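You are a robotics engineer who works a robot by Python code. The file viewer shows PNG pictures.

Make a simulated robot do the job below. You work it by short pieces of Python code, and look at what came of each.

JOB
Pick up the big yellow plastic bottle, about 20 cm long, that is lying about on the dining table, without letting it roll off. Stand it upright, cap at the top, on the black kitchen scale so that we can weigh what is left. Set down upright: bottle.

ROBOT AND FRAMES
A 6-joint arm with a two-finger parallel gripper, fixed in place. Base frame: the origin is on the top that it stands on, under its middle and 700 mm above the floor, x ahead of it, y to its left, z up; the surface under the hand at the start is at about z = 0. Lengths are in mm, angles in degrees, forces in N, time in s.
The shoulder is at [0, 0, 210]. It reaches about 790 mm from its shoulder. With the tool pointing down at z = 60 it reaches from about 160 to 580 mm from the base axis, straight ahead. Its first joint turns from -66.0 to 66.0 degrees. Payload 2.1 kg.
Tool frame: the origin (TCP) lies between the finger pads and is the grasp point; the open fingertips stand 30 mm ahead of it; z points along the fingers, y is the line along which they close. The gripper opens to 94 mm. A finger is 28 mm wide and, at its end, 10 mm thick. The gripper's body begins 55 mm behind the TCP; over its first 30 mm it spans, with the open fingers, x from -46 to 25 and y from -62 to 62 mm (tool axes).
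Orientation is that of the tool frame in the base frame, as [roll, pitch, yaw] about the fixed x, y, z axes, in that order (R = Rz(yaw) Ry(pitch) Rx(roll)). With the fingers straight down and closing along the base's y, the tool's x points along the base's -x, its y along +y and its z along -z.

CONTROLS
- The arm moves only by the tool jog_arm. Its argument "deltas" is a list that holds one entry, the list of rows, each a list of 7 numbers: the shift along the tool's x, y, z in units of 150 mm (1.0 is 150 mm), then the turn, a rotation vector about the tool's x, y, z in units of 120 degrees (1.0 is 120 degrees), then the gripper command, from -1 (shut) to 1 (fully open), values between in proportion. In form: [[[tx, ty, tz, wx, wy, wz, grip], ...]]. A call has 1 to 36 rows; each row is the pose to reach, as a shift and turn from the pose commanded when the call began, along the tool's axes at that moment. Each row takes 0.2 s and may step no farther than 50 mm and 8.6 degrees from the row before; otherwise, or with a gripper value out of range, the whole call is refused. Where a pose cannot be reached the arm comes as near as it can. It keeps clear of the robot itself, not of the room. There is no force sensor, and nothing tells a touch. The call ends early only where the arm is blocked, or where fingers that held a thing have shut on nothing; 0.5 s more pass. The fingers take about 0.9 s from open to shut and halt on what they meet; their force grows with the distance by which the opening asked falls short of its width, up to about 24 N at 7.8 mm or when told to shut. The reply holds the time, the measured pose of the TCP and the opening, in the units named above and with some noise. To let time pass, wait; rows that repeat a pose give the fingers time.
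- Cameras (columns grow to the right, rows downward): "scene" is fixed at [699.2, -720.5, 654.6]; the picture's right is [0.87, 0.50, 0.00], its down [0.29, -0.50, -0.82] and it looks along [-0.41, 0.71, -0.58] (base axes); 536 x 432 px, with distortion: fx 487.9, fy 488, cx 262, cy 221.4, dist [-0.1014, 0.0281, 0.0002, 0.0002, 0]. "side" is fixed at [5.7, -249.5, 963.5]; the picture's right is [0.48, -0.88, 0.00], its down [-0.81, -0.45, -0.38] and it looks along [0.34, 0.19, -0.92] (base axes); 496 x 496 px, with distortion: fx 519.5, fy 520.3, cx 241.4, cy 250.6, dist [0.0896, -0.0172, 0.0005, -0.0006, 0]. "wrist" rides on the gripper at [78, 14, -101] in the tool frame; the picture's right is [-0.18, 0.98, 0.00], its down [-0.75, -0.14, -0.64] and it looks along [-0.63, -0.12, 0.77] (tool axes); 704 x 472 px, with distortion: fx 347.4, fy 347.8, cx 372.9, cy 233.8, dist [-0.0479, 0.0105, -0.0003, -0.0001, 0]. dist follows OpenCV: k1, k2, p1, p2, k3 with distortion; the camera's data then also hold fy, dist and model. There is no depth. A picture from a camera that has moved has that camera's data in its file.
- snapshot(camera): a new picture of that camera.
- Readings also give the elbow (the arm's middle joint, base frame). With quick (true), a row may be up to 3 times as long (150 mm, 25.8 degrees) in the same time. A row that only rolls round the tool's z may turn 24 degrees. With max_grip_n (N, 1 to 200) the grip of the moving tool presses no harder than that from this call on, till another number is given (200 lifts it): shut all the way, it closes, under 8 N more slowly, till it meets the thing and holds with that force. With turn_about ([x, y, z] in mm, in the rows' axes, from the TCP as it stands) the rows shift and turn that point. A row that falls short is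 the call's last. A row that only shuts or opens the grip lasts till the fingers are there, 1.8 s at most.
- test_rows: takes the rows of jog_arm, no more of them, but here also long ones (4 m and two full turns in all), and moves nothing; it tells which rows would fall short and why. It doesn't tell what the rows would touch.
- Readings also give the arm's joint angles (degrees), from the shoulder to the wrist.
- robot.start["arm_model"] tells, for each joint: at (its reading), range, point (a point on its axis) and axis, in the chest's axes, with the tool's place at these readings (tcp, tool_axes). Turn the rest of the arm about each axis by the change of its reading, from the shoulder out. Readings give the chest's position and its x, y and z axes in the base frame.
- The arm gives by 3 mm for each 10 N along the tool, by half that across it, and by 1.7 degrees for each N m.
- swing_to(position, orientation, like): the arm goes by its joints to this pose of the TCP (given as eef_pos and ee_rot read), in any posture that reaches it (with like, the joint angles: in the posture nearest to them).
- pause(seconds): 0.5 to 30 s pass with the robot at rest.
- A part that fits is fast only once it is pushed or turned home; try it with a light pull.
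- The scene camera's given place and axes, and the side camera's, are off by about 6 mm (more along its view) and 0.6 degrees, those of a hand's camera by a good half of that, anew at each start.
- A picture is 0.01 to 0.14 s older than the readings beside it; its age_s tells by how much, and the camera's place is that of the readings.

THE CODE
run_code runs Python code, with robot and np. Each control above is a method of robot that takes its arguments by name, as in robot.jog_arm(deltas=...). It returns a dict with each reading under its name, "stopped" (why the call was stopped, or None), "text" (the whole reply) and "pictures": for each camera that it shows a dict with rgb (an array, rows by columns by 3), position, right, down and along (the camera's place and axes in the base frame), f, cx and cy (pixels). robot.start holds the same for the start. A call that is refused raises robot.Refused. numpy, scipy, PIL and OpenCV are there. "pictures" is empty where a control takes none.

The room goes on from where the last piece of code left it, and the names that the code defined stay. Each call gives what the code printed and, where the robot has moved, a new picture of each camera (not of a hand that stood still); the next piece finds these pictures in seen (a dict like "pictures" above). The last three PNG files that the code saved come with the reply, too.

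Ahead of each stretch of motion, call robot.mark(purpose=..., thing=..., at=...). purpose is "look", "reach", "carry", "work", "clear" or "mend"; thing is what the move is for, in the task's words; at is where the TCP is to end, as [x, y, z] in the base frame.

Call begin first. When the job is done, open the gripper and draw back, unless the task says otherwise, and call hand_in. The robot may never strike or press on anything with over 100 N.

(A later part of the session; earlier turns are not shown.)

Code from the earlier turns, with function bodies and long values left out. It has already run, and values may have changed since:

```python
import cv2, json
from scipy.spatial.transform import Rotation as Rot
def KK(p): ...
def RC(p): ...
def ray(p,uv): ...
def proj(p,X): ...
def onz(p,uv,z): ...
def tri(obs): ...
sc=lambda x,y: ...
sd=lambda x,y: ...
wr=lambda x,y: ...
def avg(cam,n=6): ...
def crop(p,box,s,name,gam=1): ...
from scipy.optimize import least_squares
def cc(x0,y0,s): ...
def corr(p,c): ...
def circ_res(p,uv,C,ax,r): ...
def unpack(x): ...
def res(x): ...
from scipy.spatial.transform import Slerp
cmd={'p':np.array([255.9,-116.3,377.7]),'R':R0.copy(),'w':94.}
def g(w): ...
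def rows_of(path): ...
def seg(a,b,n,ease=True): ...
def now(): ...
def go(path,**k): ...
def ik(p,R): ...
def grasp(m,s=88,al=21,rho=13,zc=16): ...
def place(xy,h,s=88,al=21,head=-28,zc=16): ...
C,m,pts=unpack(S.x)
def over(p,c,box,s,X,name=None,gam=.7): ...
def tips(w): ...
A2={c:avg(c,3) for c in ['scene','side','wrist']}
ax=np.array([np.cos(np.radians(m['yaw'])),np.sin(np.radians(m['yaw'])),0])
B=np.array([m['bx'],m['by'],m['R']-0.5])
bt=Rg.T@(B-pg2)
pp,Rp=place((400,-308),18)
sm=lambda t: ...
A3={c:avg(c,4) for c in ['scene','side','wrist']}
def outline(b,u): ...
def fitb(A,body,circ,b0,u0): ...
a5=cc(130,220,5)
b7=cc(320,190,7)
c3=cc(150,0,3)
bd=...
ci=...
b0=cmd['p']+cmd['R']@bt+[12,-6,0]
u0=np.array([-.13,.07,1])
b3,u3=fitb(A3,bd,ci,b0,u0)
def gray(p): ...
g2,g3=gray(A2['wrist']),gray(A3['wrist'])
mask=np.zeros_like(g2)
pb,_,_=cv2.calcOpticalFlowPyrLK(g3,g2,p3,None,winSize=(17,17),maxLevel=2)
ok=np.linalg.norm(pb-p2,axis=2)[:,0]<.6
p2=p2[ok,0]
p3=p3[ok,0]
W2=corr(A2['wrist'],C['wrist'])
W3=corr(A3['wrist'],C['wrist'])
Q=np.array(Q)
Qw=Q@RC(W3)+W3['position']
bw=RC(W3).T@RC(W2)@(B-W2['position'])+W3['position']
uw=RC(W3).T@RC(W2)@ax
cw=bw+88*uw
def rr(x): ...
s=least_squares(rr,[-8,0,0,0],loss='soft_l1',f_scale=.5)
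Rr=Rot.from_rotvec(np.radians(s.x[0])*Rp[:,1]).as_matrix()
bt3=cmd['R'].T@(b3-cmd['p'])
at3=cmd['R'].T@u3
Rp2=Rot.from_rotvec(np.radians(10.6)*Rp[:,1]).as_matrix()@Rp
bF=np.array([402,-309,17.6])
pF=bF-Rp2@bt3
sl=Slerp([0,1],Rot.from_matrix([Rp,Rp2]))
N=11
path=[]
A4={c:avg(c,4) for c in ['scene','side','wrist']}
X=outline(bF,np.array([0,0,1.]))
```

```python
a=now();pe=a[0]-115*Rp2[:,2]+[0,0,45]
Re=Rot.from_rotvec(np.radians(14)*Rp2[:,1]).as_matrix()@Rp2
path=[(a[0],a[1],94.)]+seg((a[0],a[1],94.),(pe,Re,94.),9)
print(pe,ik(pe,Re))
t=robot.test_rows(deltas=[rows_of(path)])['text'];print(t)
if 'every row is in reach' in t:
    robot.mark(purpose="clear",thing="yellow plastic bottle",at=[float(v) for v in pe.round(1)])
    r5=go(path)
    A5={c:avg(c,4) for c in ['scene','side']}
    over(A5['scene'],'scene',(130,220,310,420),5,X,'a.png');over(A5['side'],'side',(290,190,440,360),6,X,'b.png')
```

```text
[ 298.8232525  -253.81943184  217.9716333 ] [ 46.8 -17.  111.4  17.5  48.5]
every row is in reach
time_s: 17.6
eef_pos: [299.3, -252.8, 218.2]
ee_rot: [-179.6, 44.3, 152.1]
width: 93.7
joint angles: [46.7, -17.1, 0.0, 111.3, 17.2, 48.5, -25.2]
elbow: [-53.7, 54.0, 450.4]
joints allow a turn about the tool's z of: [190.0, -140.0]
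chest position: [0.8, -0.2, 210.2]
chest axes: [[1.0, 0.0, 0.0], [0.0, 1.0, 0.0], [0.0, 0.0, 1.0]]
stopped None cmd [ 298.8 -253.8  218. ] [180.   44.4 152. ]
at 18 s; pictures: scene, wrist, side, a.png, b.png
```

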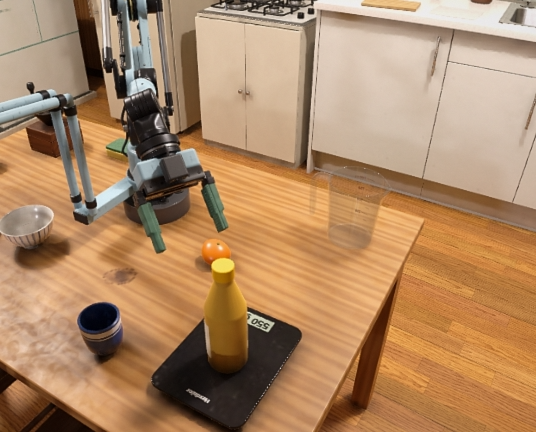

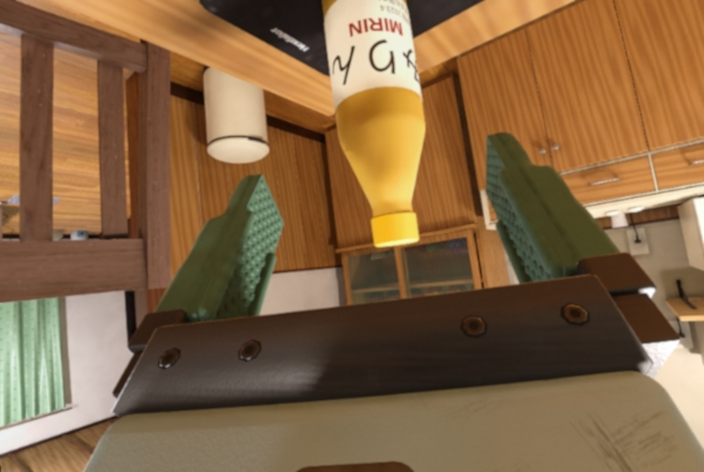

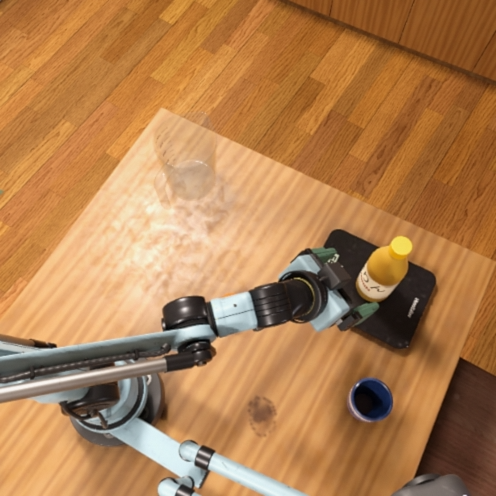

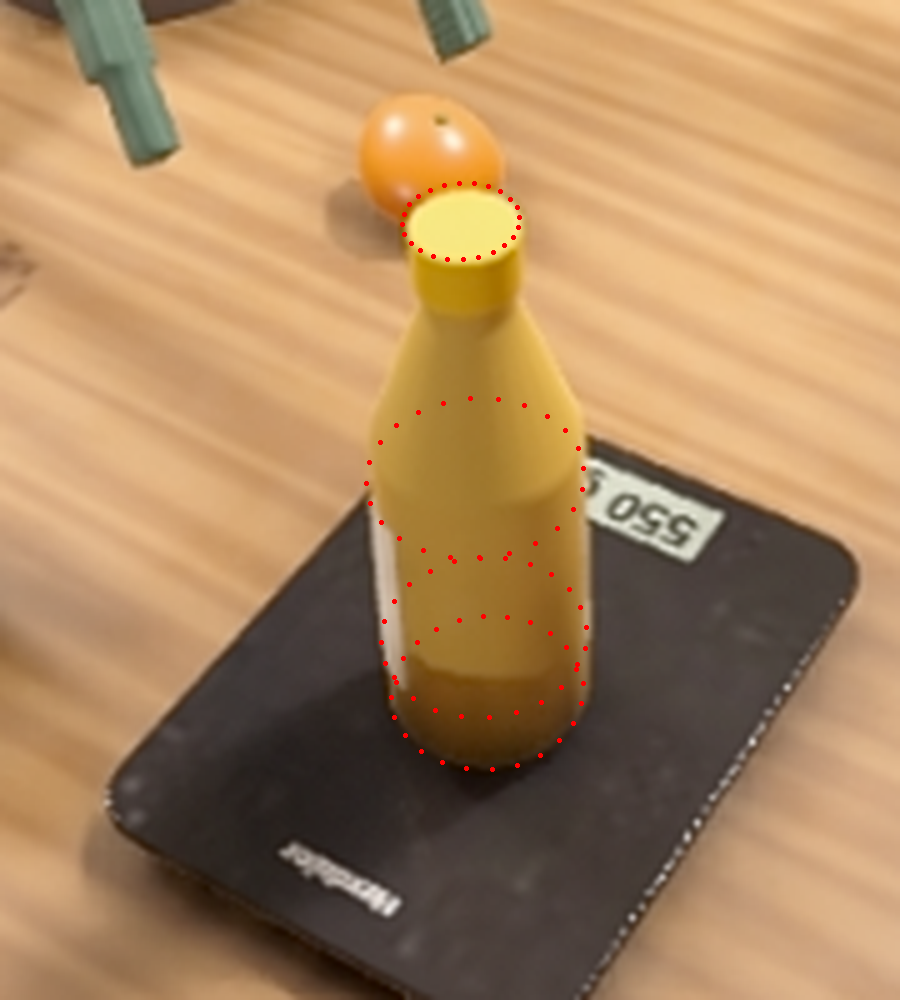

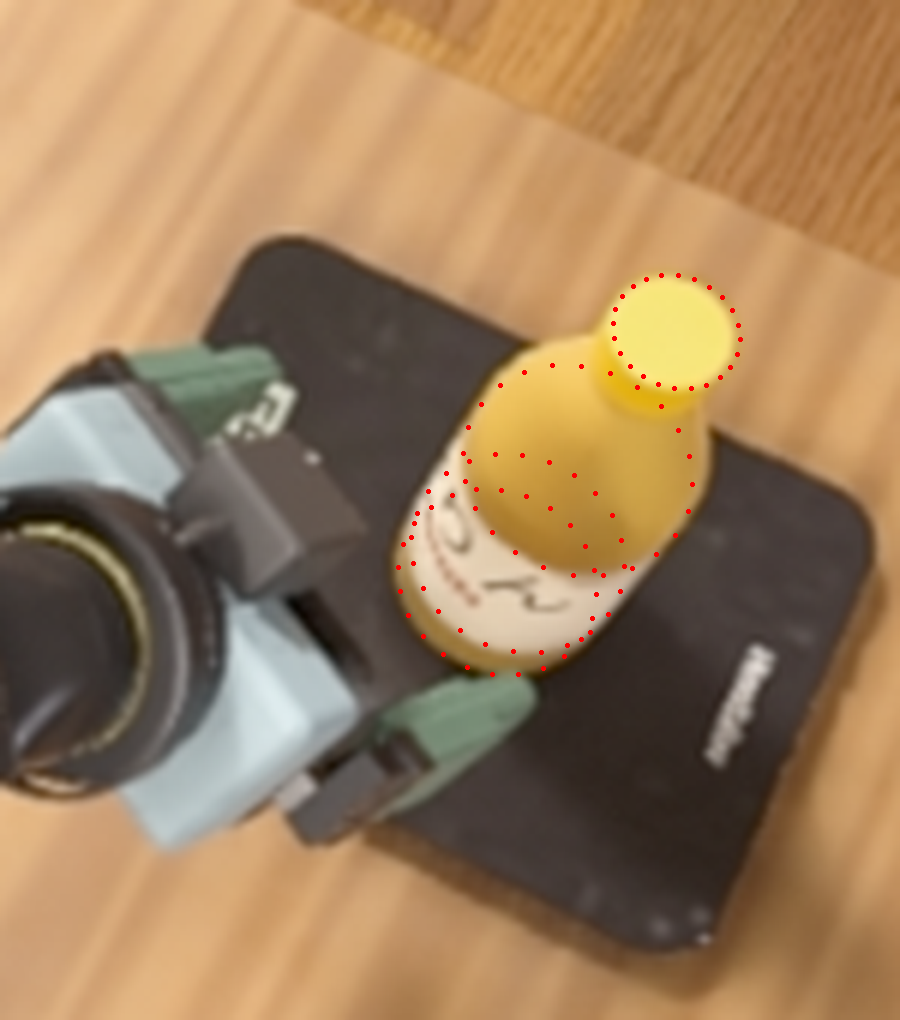

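Request:
hand_in()

```text
Handed in.
```

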